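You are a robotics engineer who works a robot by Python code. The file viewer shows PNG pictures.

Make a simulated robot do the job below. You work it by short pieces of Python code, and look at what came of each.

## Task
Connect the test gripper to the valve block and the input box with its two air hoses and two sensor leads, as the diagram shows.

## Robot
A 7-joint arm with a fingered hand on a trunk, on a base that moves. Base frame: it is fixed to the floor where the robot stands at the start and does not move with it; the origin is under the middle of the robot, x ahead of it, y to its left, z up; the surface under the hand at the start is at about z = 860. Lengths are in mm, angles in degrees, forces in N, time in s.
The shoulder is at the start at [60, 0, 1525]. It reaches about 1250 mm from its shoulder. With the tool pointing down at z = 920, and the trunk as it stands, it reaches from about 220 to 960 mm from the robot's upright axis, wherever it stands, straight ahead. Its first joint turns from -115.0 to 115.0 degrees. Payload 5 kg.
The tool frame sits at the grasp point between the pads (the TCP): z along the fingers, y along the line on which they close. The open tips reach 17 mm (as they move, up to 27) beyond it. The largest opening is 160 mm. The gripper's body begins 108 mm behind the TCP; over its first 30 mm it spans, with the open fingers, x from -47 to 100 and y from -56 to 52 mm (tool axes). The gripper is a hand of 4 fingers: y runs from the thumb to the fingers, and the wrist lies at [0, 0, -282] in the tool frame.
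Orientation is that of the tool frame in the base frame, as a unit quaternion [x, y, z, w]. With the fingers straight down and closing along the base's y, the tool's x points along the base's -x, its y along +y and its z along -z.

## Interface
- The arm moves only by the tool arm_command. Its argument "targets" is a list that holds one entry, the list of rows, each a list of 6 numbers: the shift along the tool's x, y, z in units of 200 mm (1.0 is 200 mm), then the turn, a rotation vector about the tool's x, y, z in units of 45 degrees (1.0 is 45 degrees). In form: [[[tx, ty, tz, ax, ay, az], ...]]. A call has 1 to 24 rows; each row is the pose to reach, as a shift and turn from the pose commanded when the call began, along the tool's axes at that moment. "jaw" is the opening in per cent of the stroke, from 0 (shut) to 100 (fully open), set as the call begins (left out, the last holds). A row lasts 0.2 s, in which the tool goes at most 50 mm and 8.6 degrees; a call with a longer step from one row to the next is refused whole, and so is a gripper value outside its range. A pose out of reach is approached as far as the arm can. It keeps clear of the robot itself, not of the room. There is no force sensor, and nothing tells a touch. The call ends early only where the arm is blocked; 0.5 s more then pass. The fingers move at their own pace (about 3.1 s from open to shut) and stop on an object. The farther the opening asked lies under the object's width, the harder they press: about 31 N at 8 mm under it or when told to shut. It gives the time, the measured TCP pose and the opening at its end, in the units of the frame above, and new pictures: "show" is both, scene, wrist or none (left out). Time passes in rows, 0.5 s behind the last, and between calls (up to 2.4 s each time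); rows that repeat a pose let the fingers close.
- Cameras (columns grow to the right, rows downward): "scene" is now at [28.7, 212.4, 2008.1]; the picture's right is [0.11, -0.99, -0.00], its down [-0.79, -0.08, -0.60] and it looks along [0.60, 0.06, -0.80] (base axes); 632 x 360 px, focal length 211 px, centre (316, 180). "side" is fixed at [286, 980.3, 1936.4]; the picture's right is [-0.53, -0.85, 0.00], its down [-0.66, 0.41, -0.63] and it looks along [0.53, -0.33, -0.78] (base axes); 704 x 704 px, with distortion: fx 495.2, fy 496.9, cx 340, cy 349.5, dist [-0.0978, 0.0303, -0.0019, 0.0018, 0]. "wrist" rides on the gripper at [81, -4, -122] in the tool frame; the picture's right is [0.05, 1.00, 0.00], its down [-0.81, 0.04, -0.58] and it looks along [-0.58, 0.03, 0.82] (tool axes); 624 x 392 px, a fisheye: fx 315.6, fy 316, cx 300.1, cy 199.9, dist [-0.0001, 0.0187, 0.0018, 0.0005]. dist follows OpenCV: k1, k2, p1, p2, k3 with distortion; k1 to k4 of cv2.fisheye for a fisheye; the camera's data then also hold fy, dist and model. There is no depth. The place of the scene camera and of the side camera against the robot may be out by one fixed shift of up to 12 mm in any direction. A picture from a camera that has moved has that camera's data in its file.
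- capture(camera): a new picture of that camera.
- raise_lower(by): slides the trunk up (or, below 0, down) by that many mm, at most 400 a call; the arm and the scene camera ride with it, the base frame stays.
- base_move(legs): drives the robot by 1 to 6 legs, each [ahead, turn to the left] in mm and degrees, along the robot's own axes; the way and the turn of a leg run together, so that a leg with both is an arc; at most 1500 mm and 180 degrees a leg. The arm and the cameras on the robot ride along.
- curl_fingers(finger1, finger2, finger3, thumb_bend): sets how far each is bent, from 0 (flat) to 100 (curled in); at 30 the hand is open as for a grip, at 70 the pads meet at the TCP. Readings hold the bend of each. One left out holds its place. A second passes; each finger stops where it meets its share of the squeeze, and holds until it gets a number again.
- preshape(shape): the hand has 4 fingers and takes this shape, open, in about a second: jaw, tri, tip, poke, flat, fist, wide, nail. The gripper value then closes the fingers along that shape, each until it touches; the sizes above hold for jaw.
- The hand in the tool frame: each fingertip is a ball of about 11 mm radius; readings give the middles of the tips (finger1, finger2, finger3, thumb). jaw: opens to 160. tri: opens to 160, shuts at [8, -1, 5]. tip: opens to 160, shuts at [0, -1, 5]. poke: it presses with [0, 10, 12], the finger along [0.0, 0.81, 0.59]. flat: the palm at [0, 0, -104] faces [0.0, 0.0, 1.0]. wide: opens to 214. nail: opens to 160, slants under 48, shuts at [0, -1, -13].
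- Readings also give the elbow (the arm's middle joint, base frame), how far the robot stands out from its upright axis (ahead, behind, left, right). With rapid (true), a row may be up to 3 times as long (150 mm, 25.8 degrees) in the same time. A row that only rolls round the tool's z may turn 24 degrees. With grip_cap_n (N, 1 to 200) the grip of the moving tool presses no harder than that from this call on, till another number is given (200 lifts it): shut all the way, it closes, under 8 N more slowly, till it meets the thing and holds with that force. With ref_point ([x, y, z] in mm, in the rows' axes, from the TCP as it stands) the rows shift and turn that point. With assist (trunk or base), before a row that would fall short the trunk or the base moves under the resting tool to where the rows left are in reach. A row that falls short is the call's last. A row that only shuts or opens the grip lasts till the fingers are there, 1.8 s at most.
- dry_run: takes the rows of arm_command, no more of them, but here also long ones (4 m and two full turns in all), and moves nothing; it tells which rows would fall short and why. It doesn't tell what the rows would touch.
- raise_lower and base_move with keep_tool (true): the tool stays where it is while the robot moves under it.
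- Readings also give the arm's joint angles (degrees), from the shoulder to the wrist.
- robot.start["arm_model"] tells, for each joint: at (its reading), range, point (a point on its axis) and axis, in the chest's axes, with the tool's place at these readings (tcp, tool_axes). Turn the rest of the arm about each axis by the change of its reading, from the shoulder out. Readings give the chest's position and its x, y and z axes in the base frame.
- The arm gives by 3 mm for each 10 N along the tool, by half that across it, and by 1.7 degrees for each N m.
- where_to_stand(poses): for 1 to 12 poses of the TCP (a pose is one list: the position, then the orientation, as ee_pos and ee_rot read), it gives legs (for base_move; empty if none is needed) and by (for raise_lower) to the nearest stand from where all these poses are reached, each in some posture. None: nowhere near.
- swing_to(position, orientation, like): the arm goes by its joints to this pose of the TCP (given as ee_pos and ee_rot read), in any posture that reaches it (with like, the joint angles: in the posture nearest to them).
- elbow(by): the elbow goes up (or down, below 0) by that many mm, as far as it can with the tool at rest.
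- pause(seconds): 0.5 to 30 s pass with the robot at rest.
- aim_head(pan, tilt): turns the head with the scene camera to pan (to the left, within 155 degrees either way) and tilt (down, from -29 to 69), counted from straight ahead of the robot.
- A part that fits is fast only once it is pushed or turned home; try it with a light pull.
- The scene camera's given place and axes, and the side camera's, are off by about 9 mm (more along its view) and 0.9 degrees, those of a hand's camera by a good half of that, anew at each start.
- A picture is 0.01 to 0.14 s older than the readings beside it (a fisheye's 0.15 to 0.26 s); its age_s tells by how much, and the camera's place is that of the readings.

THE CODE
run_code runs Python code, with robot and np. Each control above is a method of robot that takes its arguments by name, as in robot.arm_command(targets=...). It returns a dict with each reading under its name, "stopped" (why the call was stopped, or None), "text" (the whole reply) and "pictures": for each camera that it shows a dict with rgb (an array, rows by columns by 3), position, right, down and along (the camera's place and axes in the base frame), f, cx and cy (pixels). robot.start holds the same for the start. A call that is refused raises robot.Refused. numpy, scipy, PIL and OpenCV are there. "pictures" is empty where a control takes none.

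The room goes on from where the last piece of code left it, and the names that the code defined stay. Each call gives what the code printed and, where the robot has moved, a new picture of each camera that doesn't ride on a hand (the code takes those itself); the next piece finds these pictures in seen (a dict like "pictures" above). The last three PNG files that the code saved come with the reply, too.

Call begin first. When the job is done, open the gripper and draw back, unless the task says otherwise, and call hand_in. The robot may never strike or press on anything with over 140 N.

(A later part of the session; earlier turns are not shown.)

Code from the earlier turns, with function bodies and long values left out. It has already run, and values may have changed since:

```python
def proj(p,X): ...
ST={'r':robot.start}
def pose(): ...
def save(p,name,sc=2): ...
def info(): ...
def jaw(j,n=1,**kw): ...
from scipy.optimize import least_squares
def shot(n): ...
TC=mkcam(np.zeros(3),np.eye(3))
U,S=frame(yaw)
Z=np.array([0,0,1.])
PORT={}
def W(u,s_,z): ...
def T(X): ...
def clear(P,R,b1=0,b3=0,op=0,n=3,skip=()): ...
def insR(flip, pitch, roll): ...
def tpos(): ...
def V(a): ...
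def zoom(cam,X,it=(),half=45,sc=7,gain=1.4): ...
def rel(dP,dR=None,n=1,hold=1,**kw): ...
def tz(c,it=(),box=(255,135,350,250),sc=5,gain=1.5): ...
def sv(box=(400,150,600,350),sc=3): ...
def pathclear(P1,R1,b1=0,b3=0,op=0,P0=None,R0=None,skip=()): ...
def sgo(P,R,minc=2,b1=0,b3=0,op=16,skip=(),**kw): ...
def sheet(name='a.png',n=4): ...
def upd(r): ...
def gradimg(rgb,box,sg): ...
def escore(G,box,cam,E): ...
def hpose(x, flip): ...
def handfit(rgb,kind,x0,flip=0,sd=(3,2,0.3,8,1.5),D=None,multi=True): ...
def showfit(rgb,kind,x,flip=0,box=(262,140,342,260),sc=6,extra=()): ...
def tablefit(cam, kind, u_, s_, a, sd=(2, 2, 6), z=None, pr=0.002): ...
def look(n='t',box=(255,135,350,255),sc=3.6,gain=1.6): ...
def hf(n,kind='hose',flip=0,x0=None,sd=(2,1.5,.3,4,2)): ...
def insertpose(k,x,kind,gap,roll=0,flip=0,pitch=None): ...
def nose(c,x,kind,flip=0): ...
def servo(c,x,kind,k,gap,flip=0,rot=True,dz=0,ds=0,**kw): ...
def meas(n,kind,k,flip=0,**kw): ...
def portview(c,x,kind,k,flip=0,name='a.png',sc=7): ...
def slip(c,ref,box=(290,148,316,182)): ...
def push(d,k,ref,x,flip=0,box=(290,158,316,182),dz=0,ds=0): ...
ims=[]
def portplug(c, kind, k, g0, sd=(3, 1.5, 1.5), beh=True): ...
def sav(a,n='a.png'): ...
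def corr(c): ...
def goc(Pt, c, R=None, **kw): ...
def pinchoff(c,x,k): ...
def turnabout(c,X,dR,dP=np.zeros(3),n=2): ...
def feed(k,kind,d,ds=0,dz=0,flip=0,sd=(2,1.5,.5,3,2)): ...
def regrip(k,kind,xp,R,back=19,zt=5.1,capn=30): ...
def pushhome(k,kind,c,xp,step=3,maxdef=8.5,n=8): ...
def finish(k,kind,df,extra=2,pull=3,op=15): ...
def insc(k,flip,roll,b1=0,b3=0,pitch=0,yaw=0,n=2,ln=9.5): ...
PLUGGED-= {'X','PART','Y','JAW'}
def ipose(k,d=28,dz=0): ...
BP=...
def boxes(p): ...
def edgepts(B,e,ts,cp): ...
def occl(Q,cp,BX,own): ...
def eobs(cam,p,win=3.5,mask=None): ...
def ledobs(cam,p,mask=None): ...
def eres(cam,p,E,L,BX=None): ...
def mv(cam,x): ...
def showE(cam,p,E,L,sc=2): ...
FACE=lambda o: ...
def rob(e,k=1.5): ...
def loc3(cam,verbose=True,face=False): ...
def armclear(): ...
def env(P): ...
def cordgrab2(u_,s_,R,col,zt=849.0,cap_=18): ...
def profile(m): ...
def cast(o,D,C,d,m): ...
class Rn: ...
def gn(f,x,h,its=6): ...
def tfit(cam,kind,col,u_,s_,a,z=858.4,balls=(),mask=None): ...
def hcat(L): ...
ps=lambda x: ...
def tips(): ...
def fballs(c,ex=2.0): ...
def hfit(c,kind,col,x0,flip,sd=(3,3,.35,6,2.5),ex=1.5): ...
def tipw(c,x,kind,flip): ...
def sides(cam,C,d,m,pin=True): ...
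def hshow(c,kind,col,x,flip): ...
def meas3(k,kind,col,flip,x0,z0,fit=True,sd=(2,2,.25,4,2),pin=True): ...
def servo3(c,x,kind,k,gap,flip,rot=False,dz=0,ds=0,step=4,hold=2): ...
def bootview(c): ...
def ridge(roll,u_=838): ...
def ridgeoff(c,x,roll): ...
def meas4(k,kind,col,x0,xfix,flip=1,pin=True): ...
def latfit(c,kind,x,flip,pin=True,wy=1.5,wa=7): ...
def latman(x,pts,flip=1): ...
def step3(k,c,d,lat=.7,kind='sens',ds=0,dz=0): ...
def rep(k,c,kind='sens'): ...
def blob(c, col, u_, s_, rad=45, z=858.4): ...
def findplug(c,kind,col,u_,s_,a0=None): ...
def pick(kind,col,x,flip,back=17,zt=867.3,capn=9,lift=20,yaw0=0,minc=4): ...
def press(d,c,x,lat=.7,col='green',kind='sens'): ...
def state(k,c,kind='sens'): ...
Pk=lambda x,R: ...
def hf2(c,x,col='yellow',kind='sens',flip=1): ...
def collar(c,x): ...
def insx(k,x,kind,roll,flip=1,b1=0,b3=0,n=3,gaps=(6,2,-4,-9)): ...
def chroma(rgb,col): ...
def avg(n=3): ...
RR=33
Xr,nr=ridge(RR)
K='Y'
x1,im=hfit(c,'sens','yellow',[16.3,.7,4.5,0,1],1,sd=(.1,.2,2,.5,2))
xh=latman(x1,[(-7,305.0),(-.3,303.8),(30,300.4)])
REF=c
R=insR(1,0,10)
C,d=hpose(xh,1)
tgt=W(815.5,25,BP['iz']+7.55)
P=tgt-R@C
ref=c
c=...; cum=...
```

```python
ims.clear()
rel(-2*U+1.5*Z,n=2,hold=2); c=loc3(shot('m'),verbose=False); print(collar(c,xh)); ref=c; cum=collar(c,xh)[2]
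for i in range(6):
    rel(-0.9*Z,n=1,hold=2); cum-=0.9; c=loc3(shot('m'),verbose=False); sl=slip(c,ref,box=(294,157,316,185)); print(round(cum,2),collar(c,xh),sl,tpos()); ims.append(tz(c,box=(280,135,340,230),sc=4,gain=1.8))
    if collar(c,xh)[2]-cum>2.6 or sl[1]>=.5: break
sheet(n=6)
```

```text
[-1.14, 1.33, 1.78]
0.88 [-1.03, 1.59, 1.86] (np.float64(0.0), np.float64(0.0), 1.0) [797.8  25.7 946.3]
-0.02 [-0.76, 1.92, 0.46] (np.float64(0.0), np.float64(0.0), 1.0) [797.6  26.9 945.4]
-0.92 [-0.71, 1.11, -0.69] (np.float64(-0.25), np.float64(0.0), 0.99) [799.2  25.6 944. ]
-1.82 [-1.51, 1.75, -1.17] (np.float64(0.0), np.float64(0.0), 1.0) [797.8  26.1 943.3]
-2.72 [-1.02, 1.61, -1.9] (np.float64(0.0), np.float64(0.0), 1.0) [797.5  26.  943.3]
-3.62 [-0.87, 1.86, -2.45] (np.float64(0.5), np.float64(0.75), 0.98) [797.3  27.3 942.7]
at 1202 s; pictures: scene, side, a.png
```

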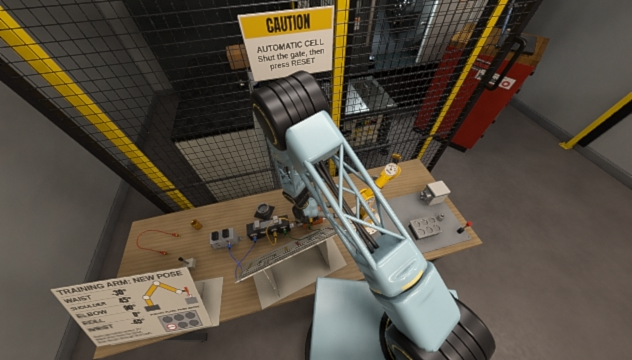

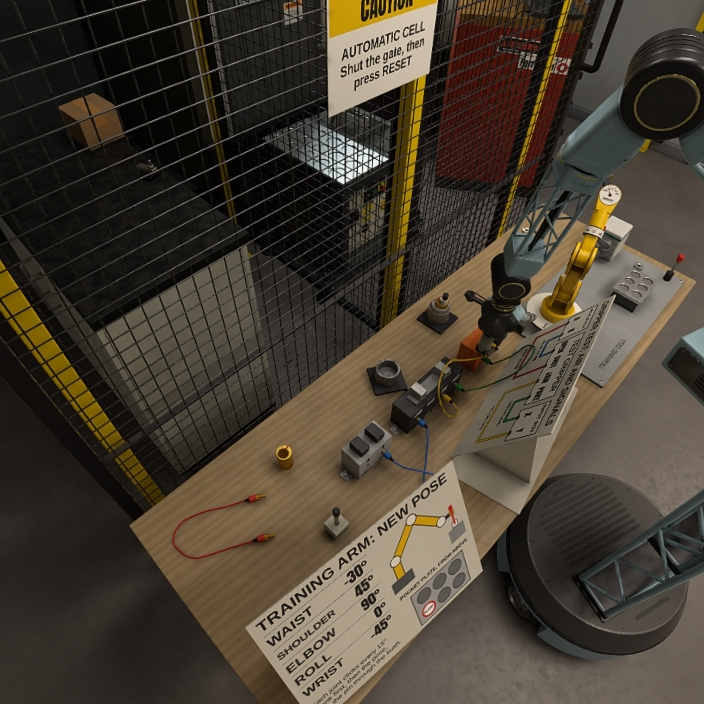

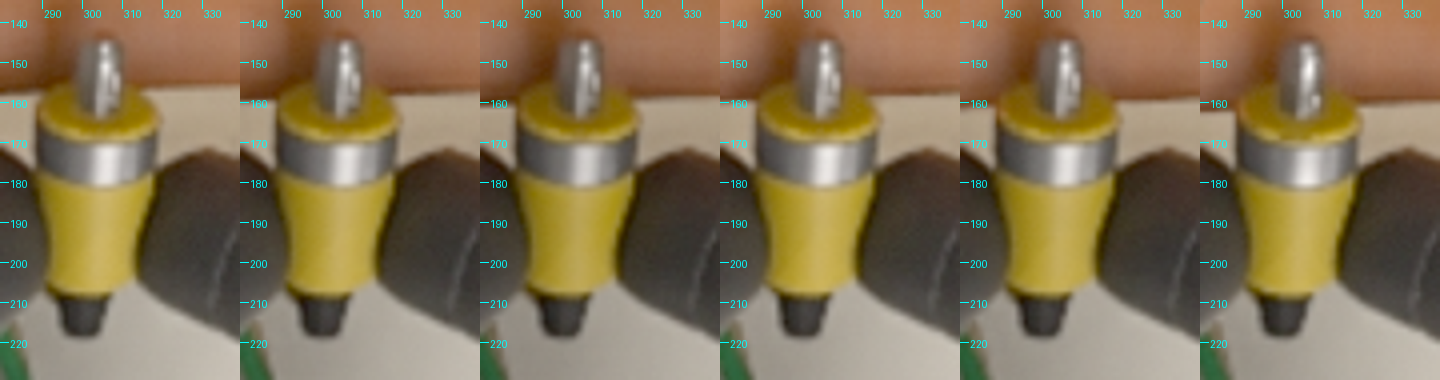

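```python
ims.clear()
rel(25*Z,n=4); sgo(W(790,10,1010),insR(1,0,0),op=0,step=12,hold=2); c=avg(); print(slip(c,REF,box=(294,160,316,205)))
x1,im=hfit(c,'sens','yellow',[17.1,.6,3.6,0,2],1,sd=(.1,.2,2,.5,2)); C,d=hpose(x1,1); print(C, [proj(TC,C-l*d).round(1).tolist() for l in (-9.5,-7,-.3,30)])
sav(hcat([hshow(c,'sens','yellow',x1,1),tz(c,box=(280,135,335,230),sc=8,gain=1.7)]),'a.png'); save(c,'b.png'); info()
```

```text
(np.float64(-0.25), np.float64(0.0), 0.99)
   hfit [17.06, 0.61, 2.86, 0.04, -1.52] 53.8
[17.1  0.6  3.3] [[305.3, 144.0], [304.9, 148.8], [304.1, 161.4], [300.6, 212.6]]
pos [770.1, 182.6, 1010.5] rot [0.994, 0.11, -0.001, -0.001] w 132.9 J [-26.2, 45.2, 6.6, 122.1, -19.6, 13.7, 119.9] elbow [650.7, 92.0, 1728.3] base [226.6, -25.0, -7.0] chest [229.2, -29.8, 1409.3]
at 1205 s; pictures: scene, side, a.png, b.png
```

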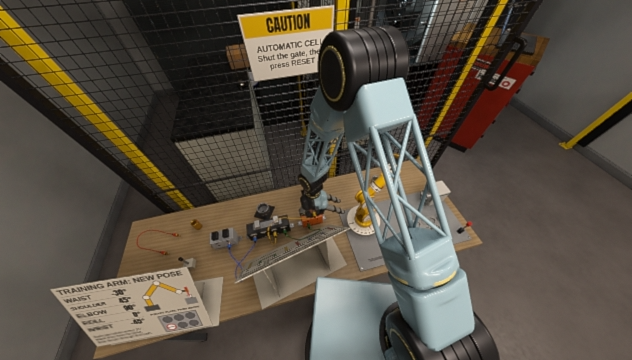

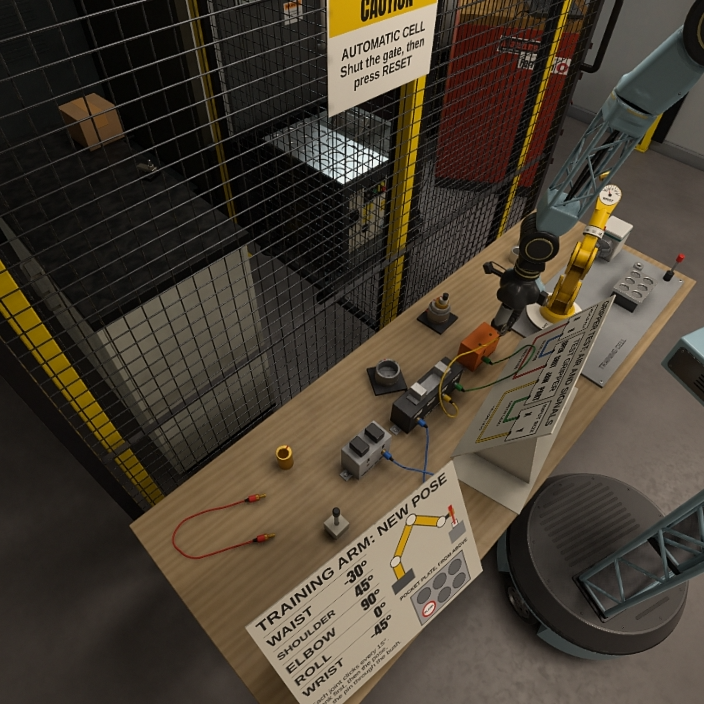

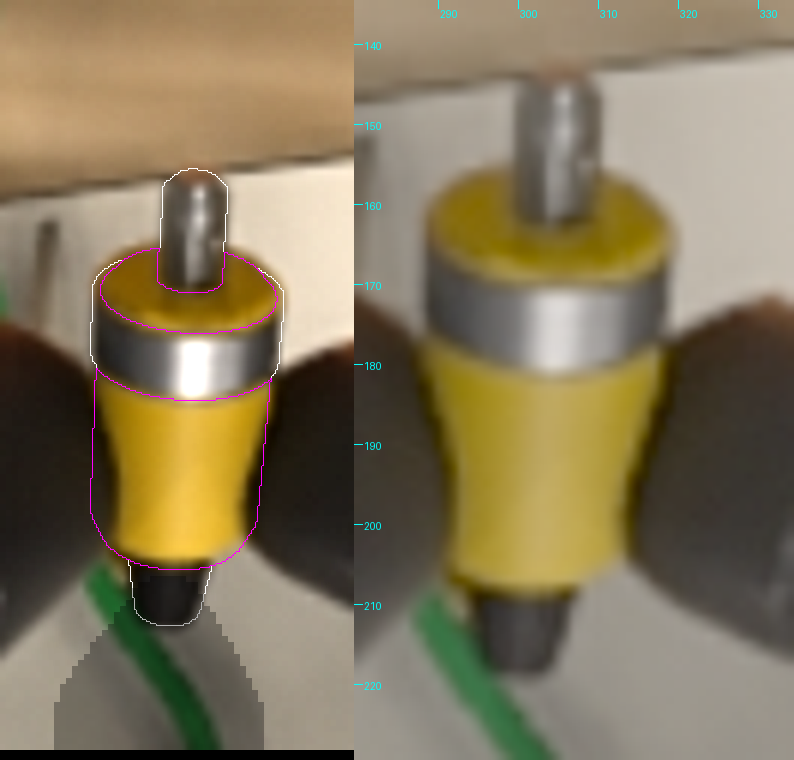

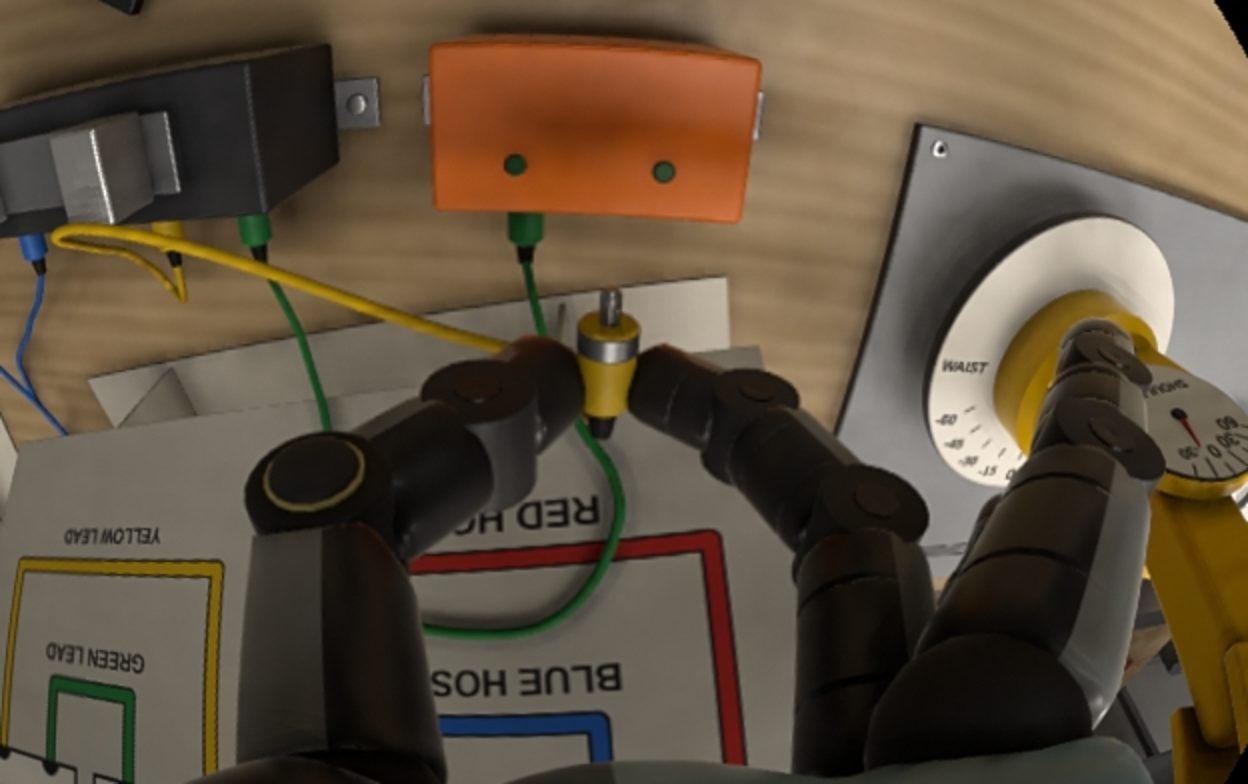

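```python
def feat(x):
    C,d=hpose(x,1); up=np.cross(d,[0,1,0]); up*= -np.sign(up[2])
    return np.array([proj(TC,C+9*d)[1],proj(TC,C-7*d+7.5*up)[1],proj(TC,C-22*d+7*up)[1],proj(TC,C-30*d+2*up)[1]])
xJ=np.array([17.45,3.6,.35,-.43,3.3]); off=np.array([146.0,185.4,212.6,222.8])-feat(xJ); print(off)
obs=np.array([142.6,181.3,207.9,218.7])
def solve(zc_):
    f=lambda q:np.r_[feat([q[0],.6,q[1],0,q[2]])+off-obs,(hpose([q[0],.6,q[1],0,q[2]],1)[0][2]-zc_)*10]
    r=least_squares(f,[17,4,2]); return r.x,r.fun
print(solve(2.95),solve(3.5))
q=solve(3.15)[0]; xh=latman([q[0],.6,q[1],0,q[2]],[(-7,304.8),(-.3,303.7),(30,300.2)]); REF=c
xi=xh.copy(); xi[4]-=1
for r in (-15,-12,-9,-6): print('Y',r,insx('Y',xi,'sens',r,n=4))
P,R=insertpose(K,xi,'sens',4,-12,1); print(T(P),pathclear(P+60*Z,R),pathclear(P,R,P0=P+60*Z,R0=R))
sgo(P+70*Z,R,op=0,step=10,hold=2); info(); print(armclear()); c=loc3(shot('m')); state(K,c); save(c,'b.png')
```

```text
[-2.8 -1.3  1.9  6.5]
(array([17.4,  4. ,  3.4]), array([-0. , -0.1,  0.3, -0.2,  0. ])) (array([17.1,  4.4,  3.1]), array([ 0. , -0.1,  0.3, -0.1,  0. ]))
   man [17.27, 0.42, 4.13, 0.18, 3.25] [-0.1  0.1 -0. ]
Y -15 [(6.9, 'plugX', 'th'), (9.7, 'sign', 'f2'), (10.9, 'tarm', 'f1'), (17.6, 'table', 'f1')]
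Y -12 [(6.4, 'plugX', 'th'), (8.1, 'sign', 'f2'), (15.0, 'tarm', 'f1'), (24.3, 'table', 'f1')]
Y -9 [(5.5, 'plugX', 'th'), (6.9, 'sign', 'f2'), (17.3, 'tarm', 'f1'), (31.0, 'table', 'f1')]
Y -6 [(4.7, 'plugX', 'th'), (6.1, 'sign', 'f2'), (21.2, 'tarm', 'f1'), (37.8, 'table', 'f1')]
[780.   -7.8 896.8] (19.2, 'sign', 'f2', np.float64(1.0)) (6.8, 'sign', 'f2', np.float64(0.71))
pos [762.4, 161.7, 966.9] rot [0.988, 0.112, -0.03, -0.102] w 132.9 J [-6.6, 52.8, 19.3, 121.9, -20.1, 10.0, 108.5] elbow [709.4, -27.7, 1680.0] base [226.6, -25.0, -7.0] chest [229.7, -30.1, 1409.3]
[(63.0, 'tarm'), (108.0, 'sign')]
loc3 dP [0.3 3.2 1.7] sd [0.14, 0.08, 0.25] dR [-0.16, 0.02, 0.03] n 95 chi 0.72
  tip-port [-5.2, 2.94, 71.82] dir [-0.3  0.9]
at 1206 s; pictures: scene, side, b.png
```

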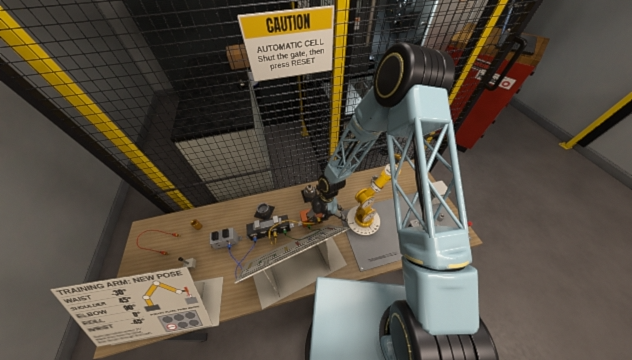

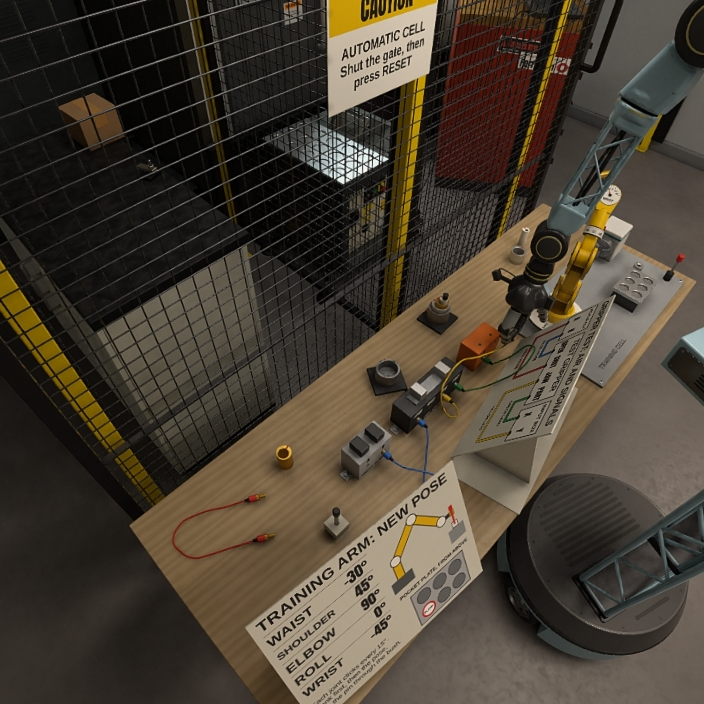

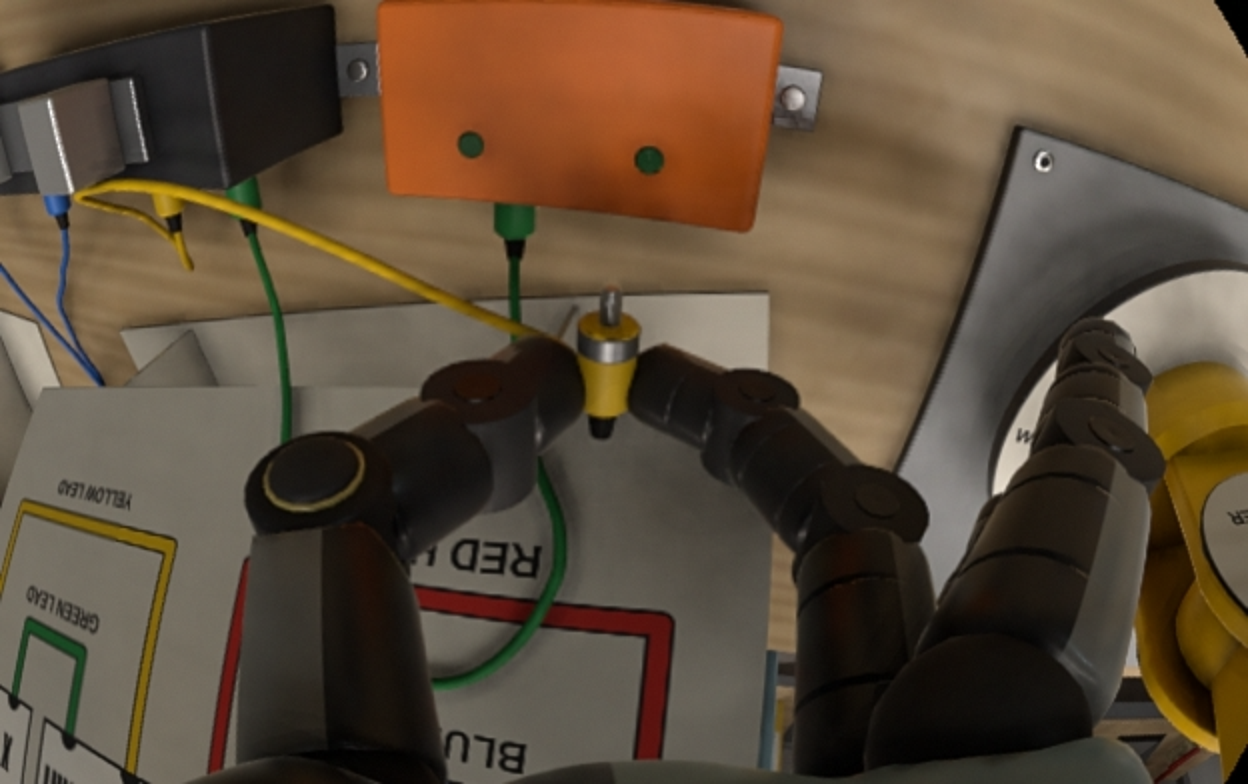

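```python
ims.clear()
def down(dz,gap=5):
    global c
    tp,dw=tipw(c,xh,'sens',1); e=T(tp-PORT[K]); dP=-(e[0]+gap)*U-e[1]*S+(dz-e[2])*Z
    print(pathclear(c['P']+dP,c['R'],P0=c['P'],R0=c['R']))
    rel(dP,n=int(max(1,np.linalg.norm(dP)/7)),hold=2); c=loc3(shot('m'),verbose=False); state(K,c); print(ST['r']['joints'] if 'joints' in ST['r'] else '',armclear()); info()
down(40); down(15); save(c,'b.png'); sav(sv((380,260,600,450),4))
```

```text
(9.7, 'sign', 'f2', np.float64(1.0))
  tip-port [-4.31, -0.71, 38.9] dir [-0.1  1. ]
 [(45.0, 'tarm'), (92.0, 'sign')]
pos [763.3, 158.6, 935.1] rot [0.988, 0.113, -0.03, -0.102] w 132.9 J [-7.6, 56.3, 17.6, 120.3, -20.1, 7.8, 107.7] elbow [730.5, -22.2, 1651.2] base [226.6, -25.0, -7.0] chest [229.4, -30.0, 1409.3]
(6.1, 'sign', 'f2', np.float64(1.0))
  tip-port [-4.87, -0.75, 14.84] dir [-0.2  1.1]
 [(38.0, 'tarm'), (80.0, 'sign')]
pos [763.2, 159.5, 910.6] rot [0.988, 0.112, -0.03, -0.102] w 132.9 J [-8.7, 59.0, 16.3, 119.1, -20.0, 6.1, 107.2] elbow [737.6, -17.2, 1631.4] base [226.6, -25.0, -7.0] chest [229.3, -30.0, 1409.3]
at 1209 s; pictures: scene, side, b.png, a.png
```

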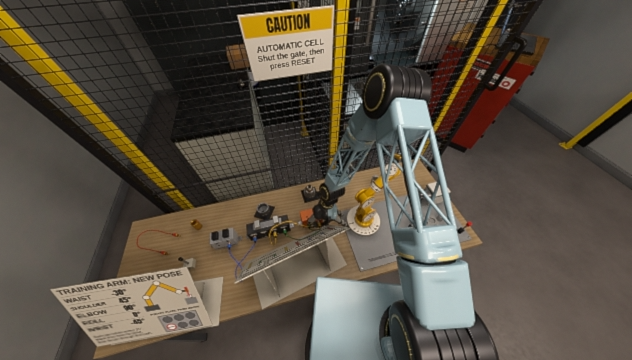

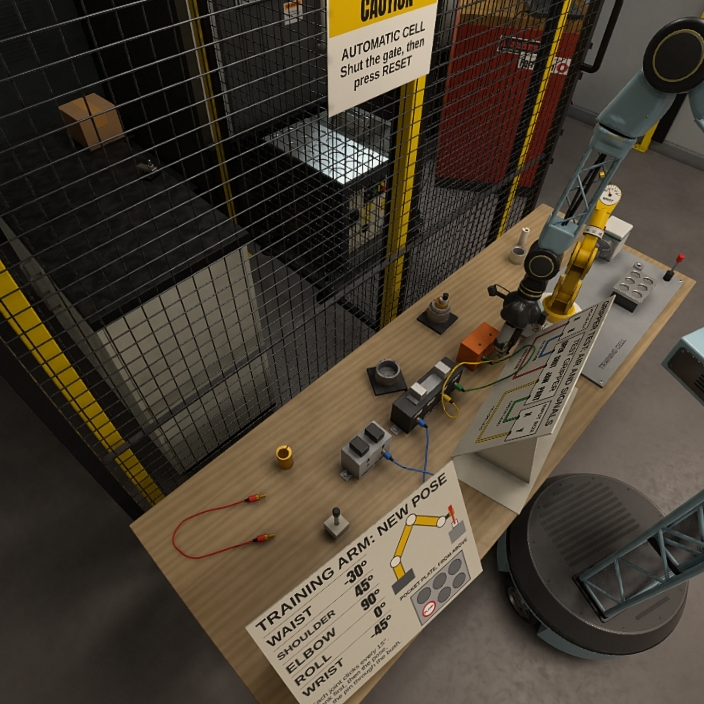

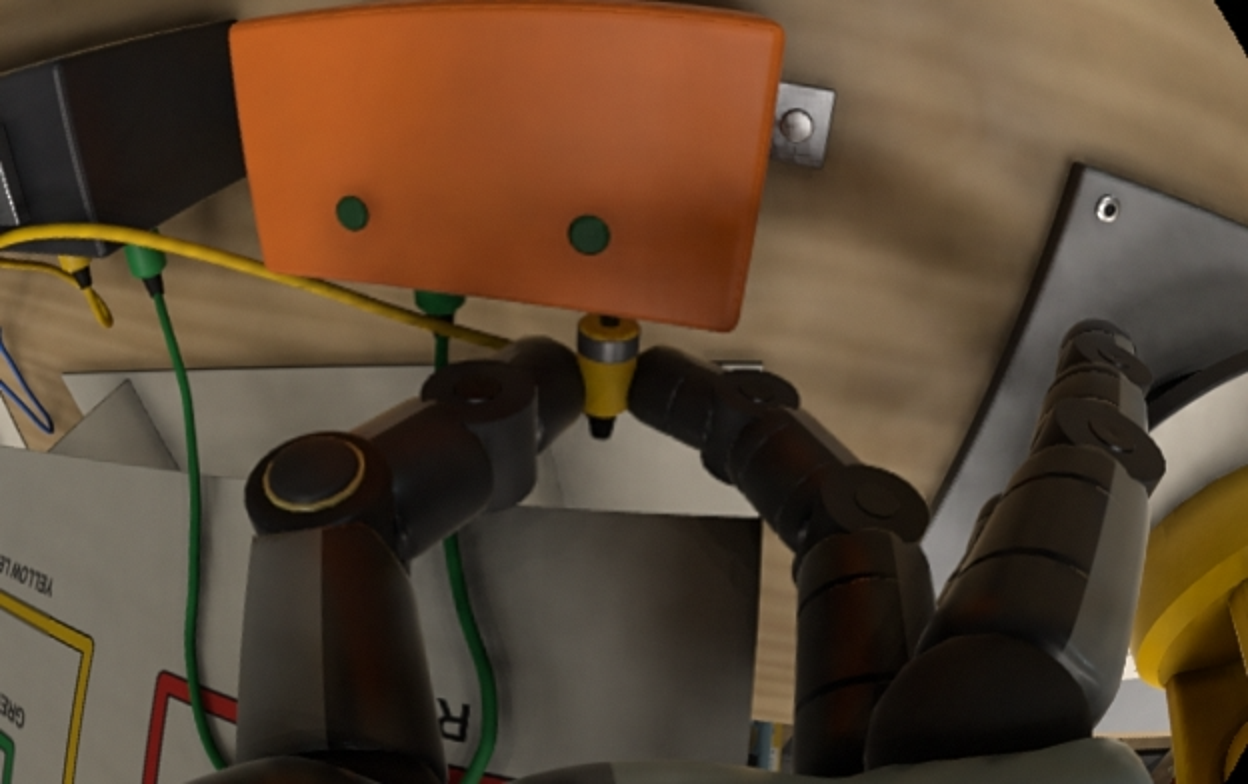

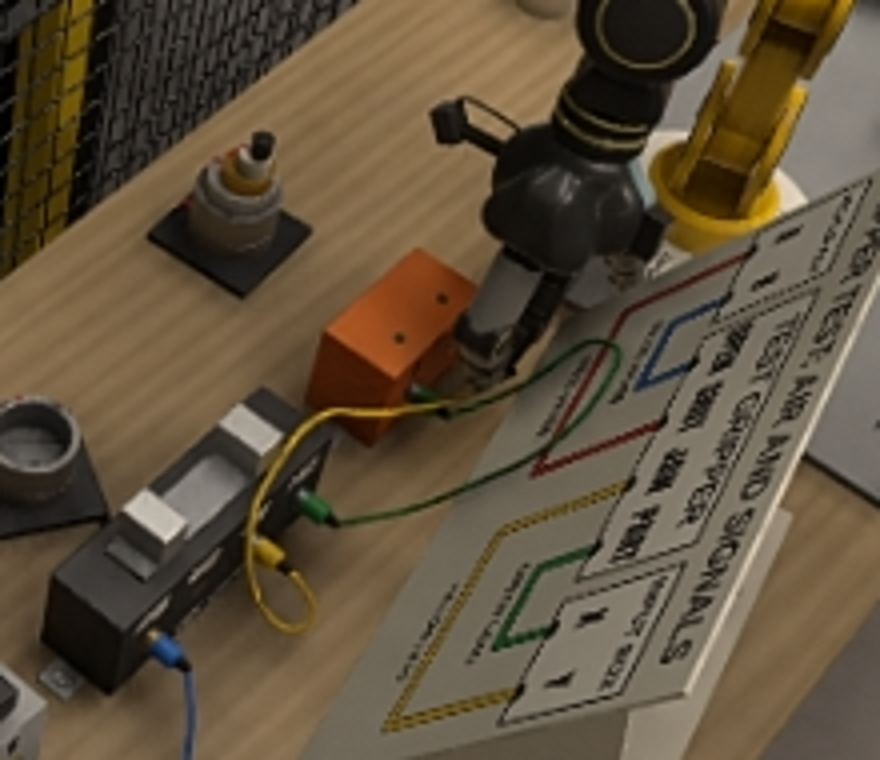

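```python
ims.clear()
down(6,4); down(0,3); print(slip(c,REF,box=(294,185,316,218)))
e=state(K,c)
if abs(e[1])>.4 or abs(e[2])>.4:
    servo3(c,xh,'sens',K,2.3,1); c=loc3(shot('m'),verbose=False); e=state(K,c)
c=loc3(shot('m')); e=state(K,c); save(c,'b.png'); sav(sv((380,260,600,450),4))
```

```text
(6.2, 'sign', 'f2', np.float64(0.0))
  tip-port [-4.14, 0.91, 6.41] dir [-0.3  1. ]
 [(37.0, 'tarm'), (76.0, 'sign')]
pos [763.1, 160.6, 902.7] rot [0.988, 0.112, -0.03, -0.102] w 132.9 J [-9.1, 59.9, 15.9, 118.5, -19.9, 5.6, 107.1] elbow [743.4, -14.7, 1625.5] base [226.6, -25.0, -7.0] chest [229.4, -30.0, 1409.3]
(7.8, 'sign', 'f2', np.float64(0.0))
  tip-port [-3.25, 0.28, -0.76] dir [-0.3  0.9]
 [(36.0, 'tarm'), (73.0, 'sign')]
pos [763.7, 160.2, 896.3] rot [0.988, 0.112, -0.03, -0.102] w 132.9 J [-9.2, 60.7, 15.7, 118.0, -19.9, 5.4, 106.9] elbow [742.7, -11.7, 1619.2] base [226.6, -25.0, -7.0] chest [229.1, -30.1, 1409.3]
(np.float64(0.25), np.float64(-0.5), 0.77)
  tip-port [-3.25, 0.28, -0.76] dir [-0.3  0.9]
  tip-port [-2.29, -1.12, 0.78] dir [-0.3  0.9]
loc3 dP [ 1.   2.4 -0.3] sd [0.07, 0.07, 0.17] dR [0.03, 0.15, -0.07] n 65 chi 0.39
  tip-port [-2.27, -1.14, 0.81] dir [-0.3  0.9]
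at 1211 s; pictures: scene, side, b.png, a.png
```

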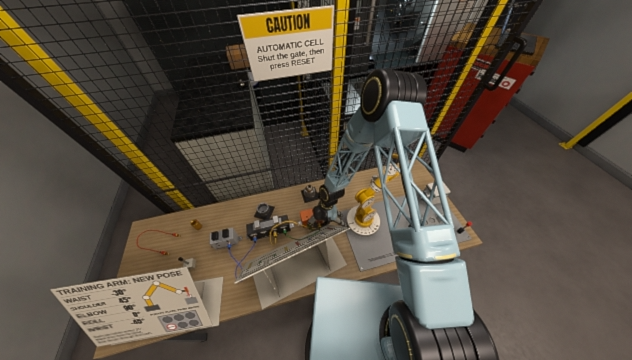

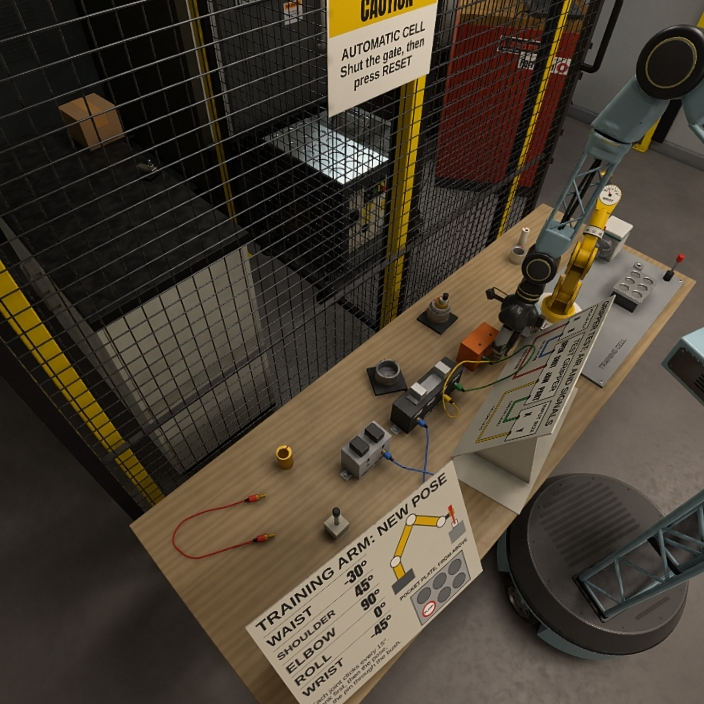

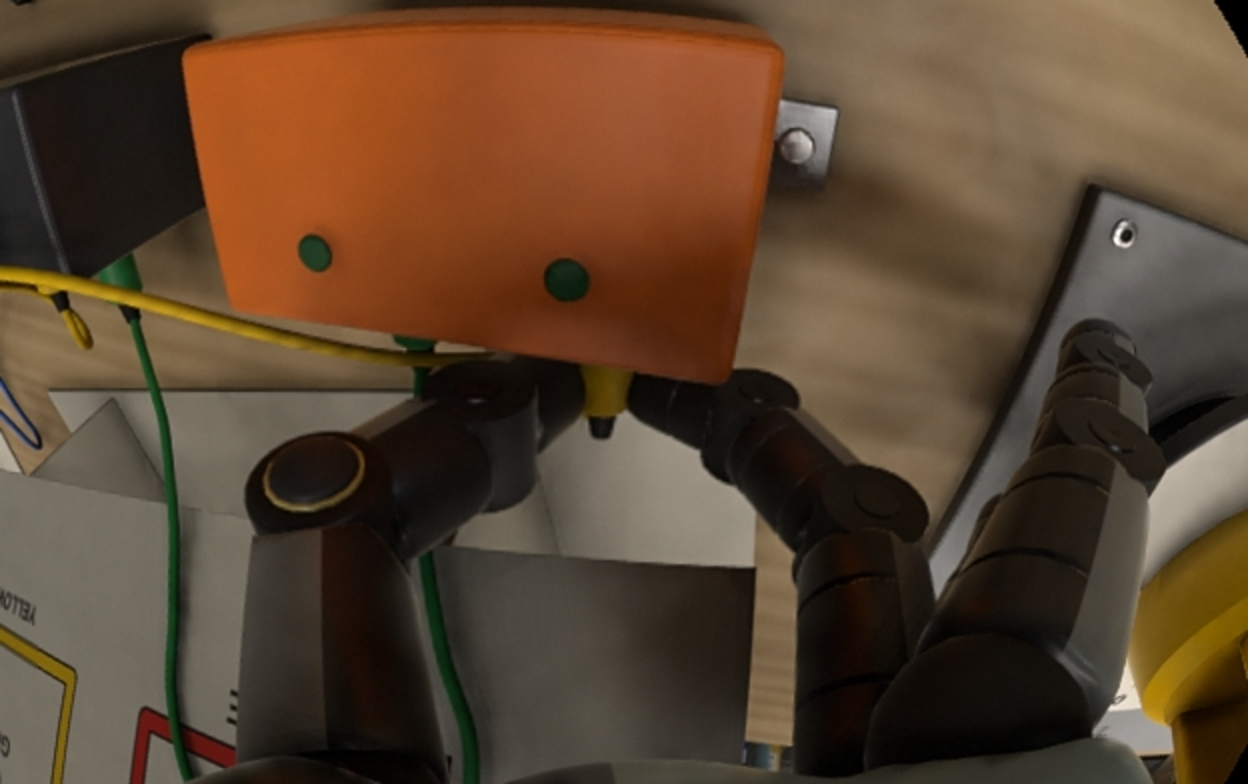

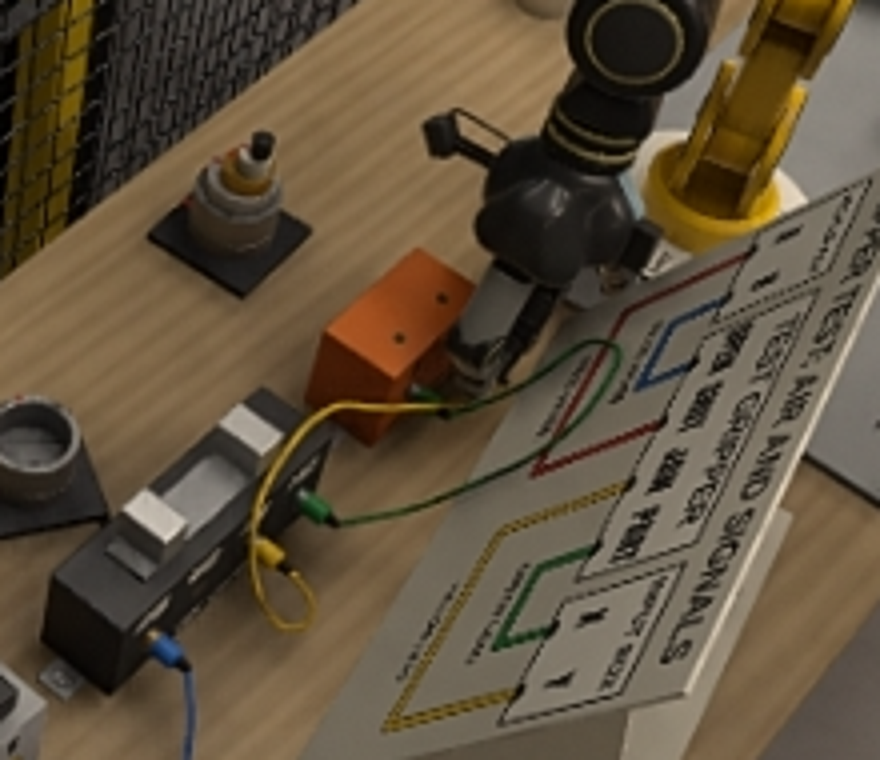

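```python
ims.clear(); CUM=[e[0]]
for i in range(4):
    c=step3(K,c,0.3,.55); e=T(tipw(c,xh,'sens',1)[0]-PORT[K])
    if abs(e[1])<.45 and abs(e[2])<.45: break
for d,l in ((1.5,.5),(1.5,.5),(2,.3),(2,.0),(2.5,0)):
    c=step3(K,c,d,l)
sheet(n=5)
```

```text
1211.6 cmd -2.0 tip-port [-1.97, 0.11, 0.58] [-0.4, 13.9, 5.1] [0.1, -17.2, 2.9]
   1212.4 cmd -1.7 tip-port [-2.02, 0.03, 0.49] [-0.4, 13.9, 5.1] [0.1, -17.2, 2.9]
   1213.0 cmd -1.4 tip-port [-1.86, 0.07, -0.62] [-0.4, 13.9, 5.1] [0.1, -17.2, 2.9]
   1213.7 cmd -1.1 tip-port [-1.93, 0.1, -0.62] [-0.4, 13.9, 5.1] [0.1, -17.2, 2.9]
   1214.4 cmd 0.4 tip-port [-0.63, -0.09, 0.24] [-0.4, 13.9, 5.1] [0.1, -17.2, 2.9]
   1215.4 cmd 1.9 tip-port [0.79, 0.27, 0.42] [-0.4, 13.9, 5.1] [0.1, -17.2, 2.9]
   1216.1 cmd 3.9 tip-port [1.88, 0.2, 0.13] [-0.4, 13.9, 5.1] [0.1, -17.2, 2.9]
   1216.9 cmd 5.9 tip-port [2.49, 0.09, 0.29] [-0.4, 13.9, 5.1] [0.1, -17.2, 2.9]
   1217.6 cmd 8.4 tip-port [3.73, 0.49, -0.38] [-0.4, 13.9, 5.1] [0.1, -17.2, 2.9]
at 1218 s; pictures: scene, side, a.png
```

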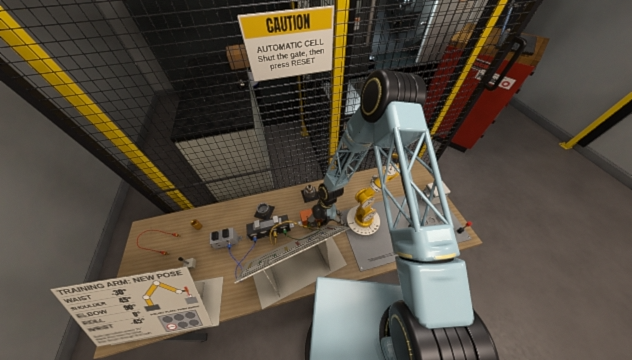

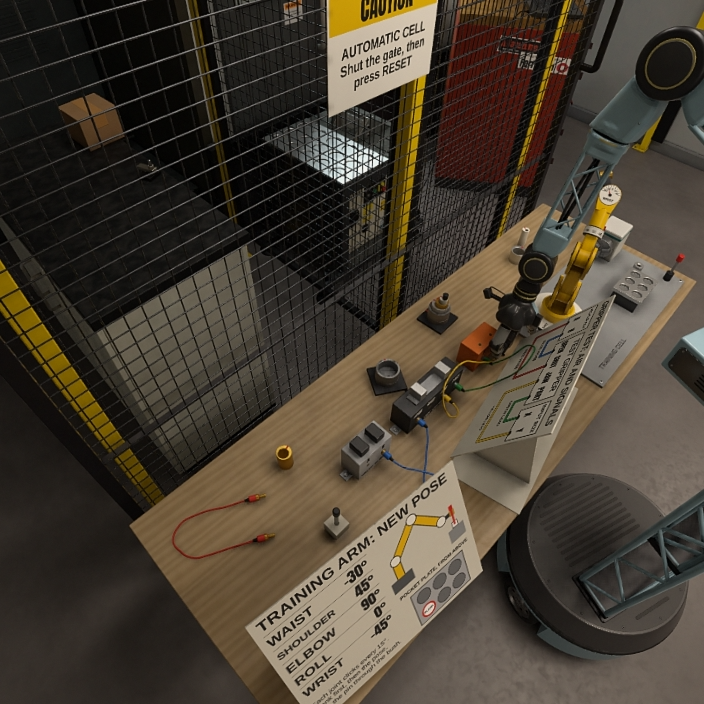

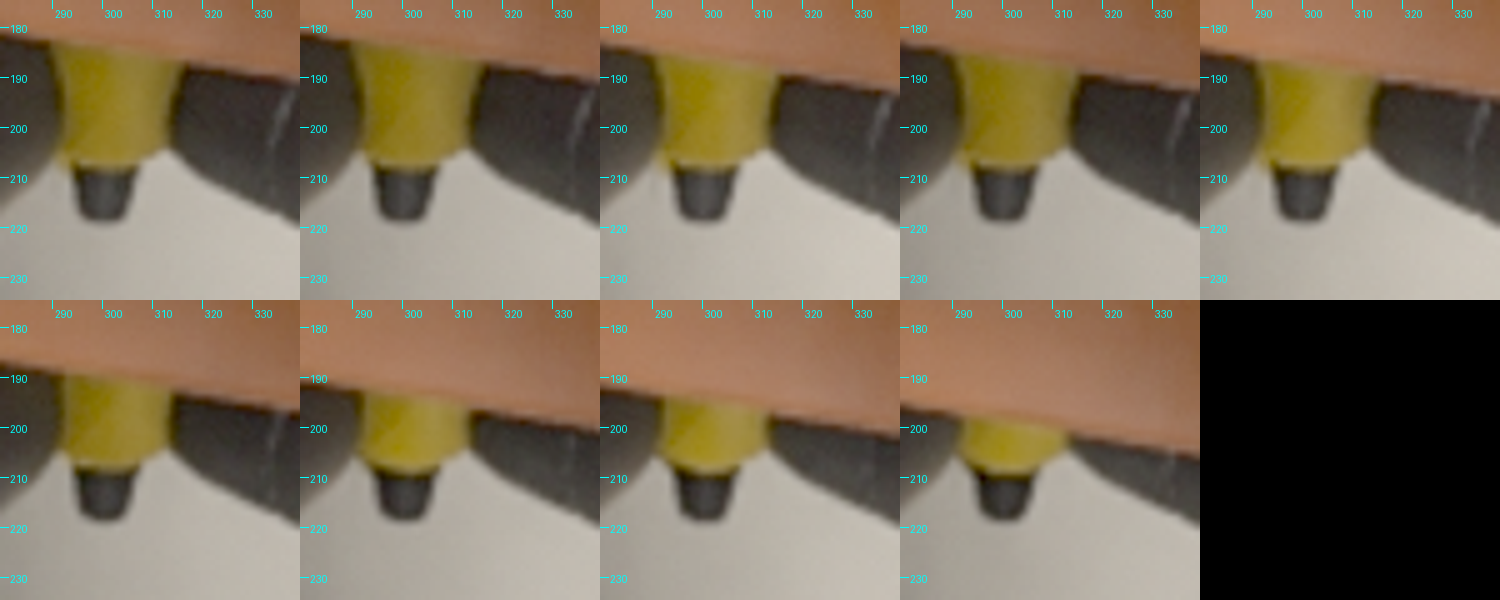

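```python
ims.clear()
for i in range(5):
    c=step3(K,c,2.3,0)
    tp,dw=tipw(c,xh,'sens',1); t=T(tp-PORT[K])[0]
    if CUM[0]-t>7.5 : break
sheet(n=5); print(armclear())
```

```text
1218.4 cmd 10.7 tip-port [4.83, 0.5, -0.23] [-0.4, 13.9, 5.1] [0.1, -17.2, 2.9]
   1219.1 cmd 13.0 tip-port [7.38, 0.3, -0.16] [-0.4, 13.9, 5.1] [0.1, -17.2, 2.9]
   1219.8 cmd 15.3 tip-port [9.27, 0.37, -0.03] [-0.4, 13.9, 5.1] [0.1, -17.2, 2.9]
   1220.5 cmd 17.6 tip-port [9.46, 0.39, -0.16] [-0.4, 13.9, 5.1] [0.1, -17.2, 2.9]
[(41.0, 'tarm'), (87.0, 'sign')]
at 1221 s; pictures: scene, side, a.png
```

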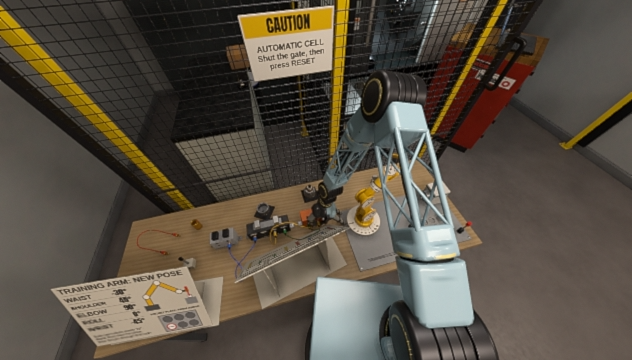

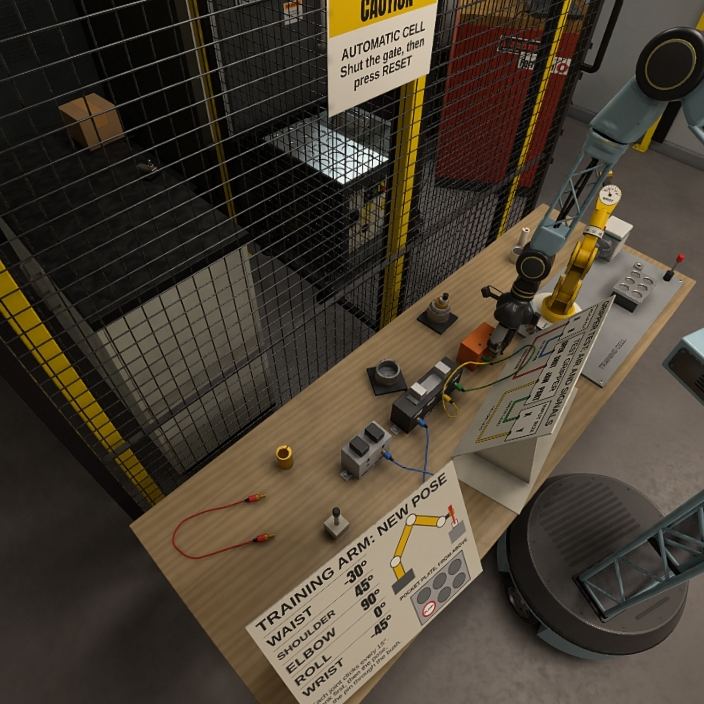

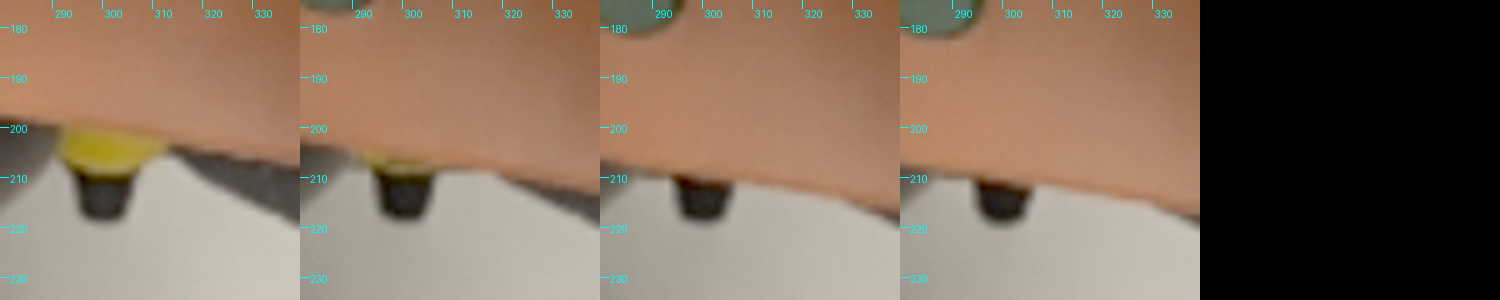

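```python
ims.clear()
for d in (-5.5,-3,-3,10,-7):
    c=step3(K,c,d,0)
R=pose()[1]
rel(2.5*R[:,1]-1*U,n=3,hold=2,jaw=15); c=look('r0')
rel(-26*R[:,2]-1*U,n=4); c=look('r1')
rel(70*Z,n=5); c=shot('r2'); save(c,'b.png'); PLUGGED.add('Y'); info(); print(armclear())
```

```text
1221.2 cmd 12.1 tip-port [9.28, 0.45, -0.09] [-0.4, 13.9, 5.1] [0.1, -17.2, 2.9]
   1221.9 cmd 9.1 tip-port [9.02, 0.36, 0.14] [-0.4, 13.9, 5.1] [0.1, -17.2, 2.9]
   1222.6 cmd 6.1 tip-port [8.75, 0.32, 0.38] [-0.4, 13.9, 5.1] [0.1, -17.2, 2.9]
   1223.3 cmd 16.1 tip-port [9.08, 0.41, 0.09] [-0.4, 13.9, 5.1] [0.1, -17.2, 2.9]
   1224.1 cmd 9.1 tip-port [9.01, 0.44, -0.04] [-0.4, 13.9, 5.1] [0.1, -17.2, 2.9]
r0 1225.7 [791.3 -12.9 894.9] 23.5 [0.0, 22.2, 6.2] [-0.2, -24.4, 3.9] [1.0, 64.0, 1.0, 64.0]
r1 1227.0 [791.2 -18.2 920.9] 23.5 [0.0, 22.2, 6.2] [-0.2, -24.4, 3.9] [1.0, 64.0, 1.0, 64.0]
pos [776.8, 154.2, 990.8] rot [0.988, 0.112, -0.03, -0.101] w 23.5 J [-3.7, 50.7, 21.6, 121.2, -20.7, 13.5, 108.2] elbow [699.8, -45.9, 1692.2] base [226.6, -25.0, -7.0] chest [230.3, -29.8, 1408.8]
[(73.0, 'tarm'), (131.0, 'sign')]
at 1229 s; pictures: scene, side, b.png
```

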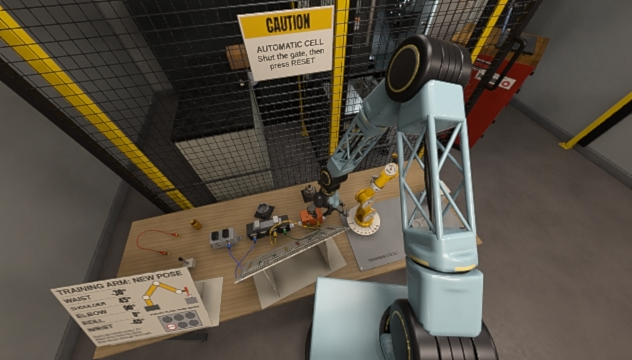

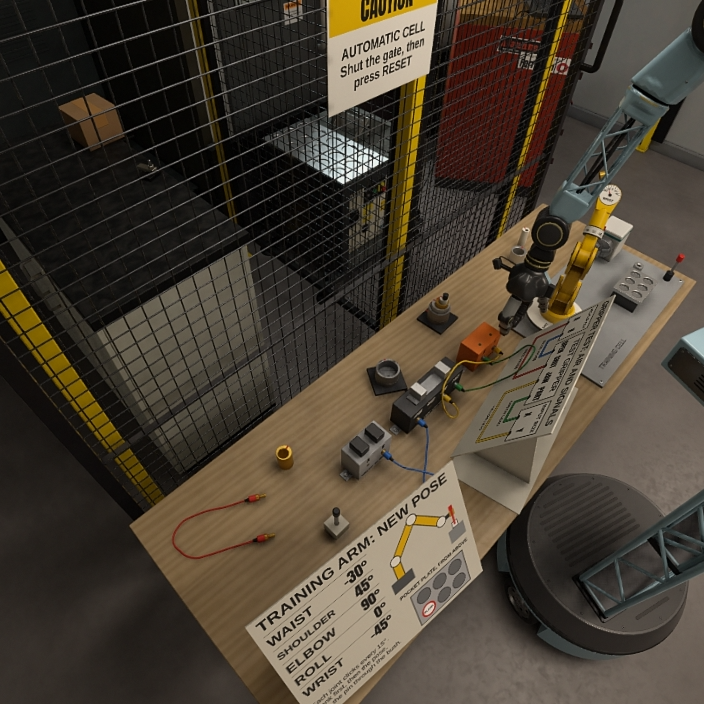

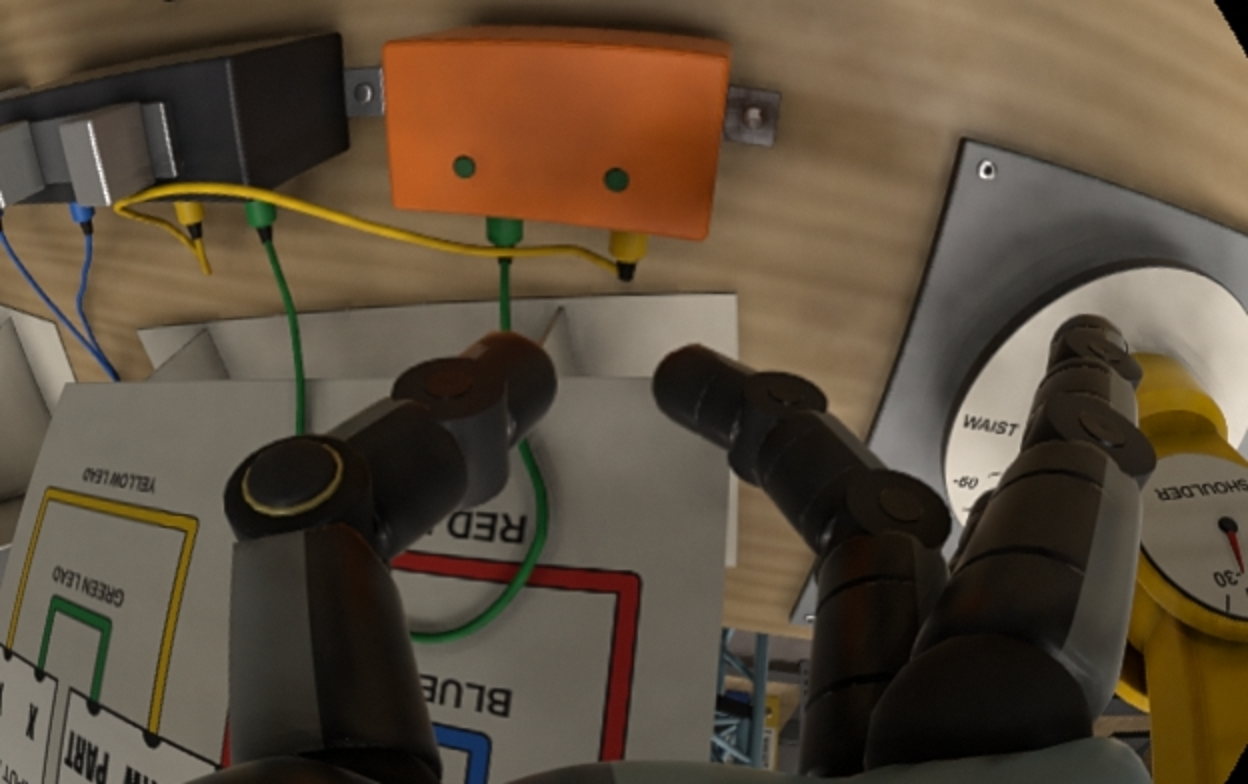

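```python
sgo(W(835,80,1090),V(-180),op=8); print(armclear())
sgo(W(835,90,1090),V(-90),op=8)
sgo(W(800,20,1020),V(-90),op=8,hold=2); c=shot('v1'); print(armclear())
a=[zoom(c,PORT[k]-10*U,half=25,sc=9,gain=1.8) for k in ('Y','X')]
sgo(W(800,210,1050),V(-90),op=8,hold=2); c2=shot('v2'); save(c2,'b.png')
a+=[zoom(c2,PORT[k]-10*U,half=25,sc=9,gain=1.8) for k in ('PART','JAW')]; sav(hcat(a))
sav(sv((380,330,520,470),7),'c.png')
```

```text
[(240.0, 'sign'), (265.0, 'tarm')]
[(157.0, 'sign'), (166.0, 'tarm')]
at 1236 s; pictures: scene, side, b.png, a.png, c.png
```

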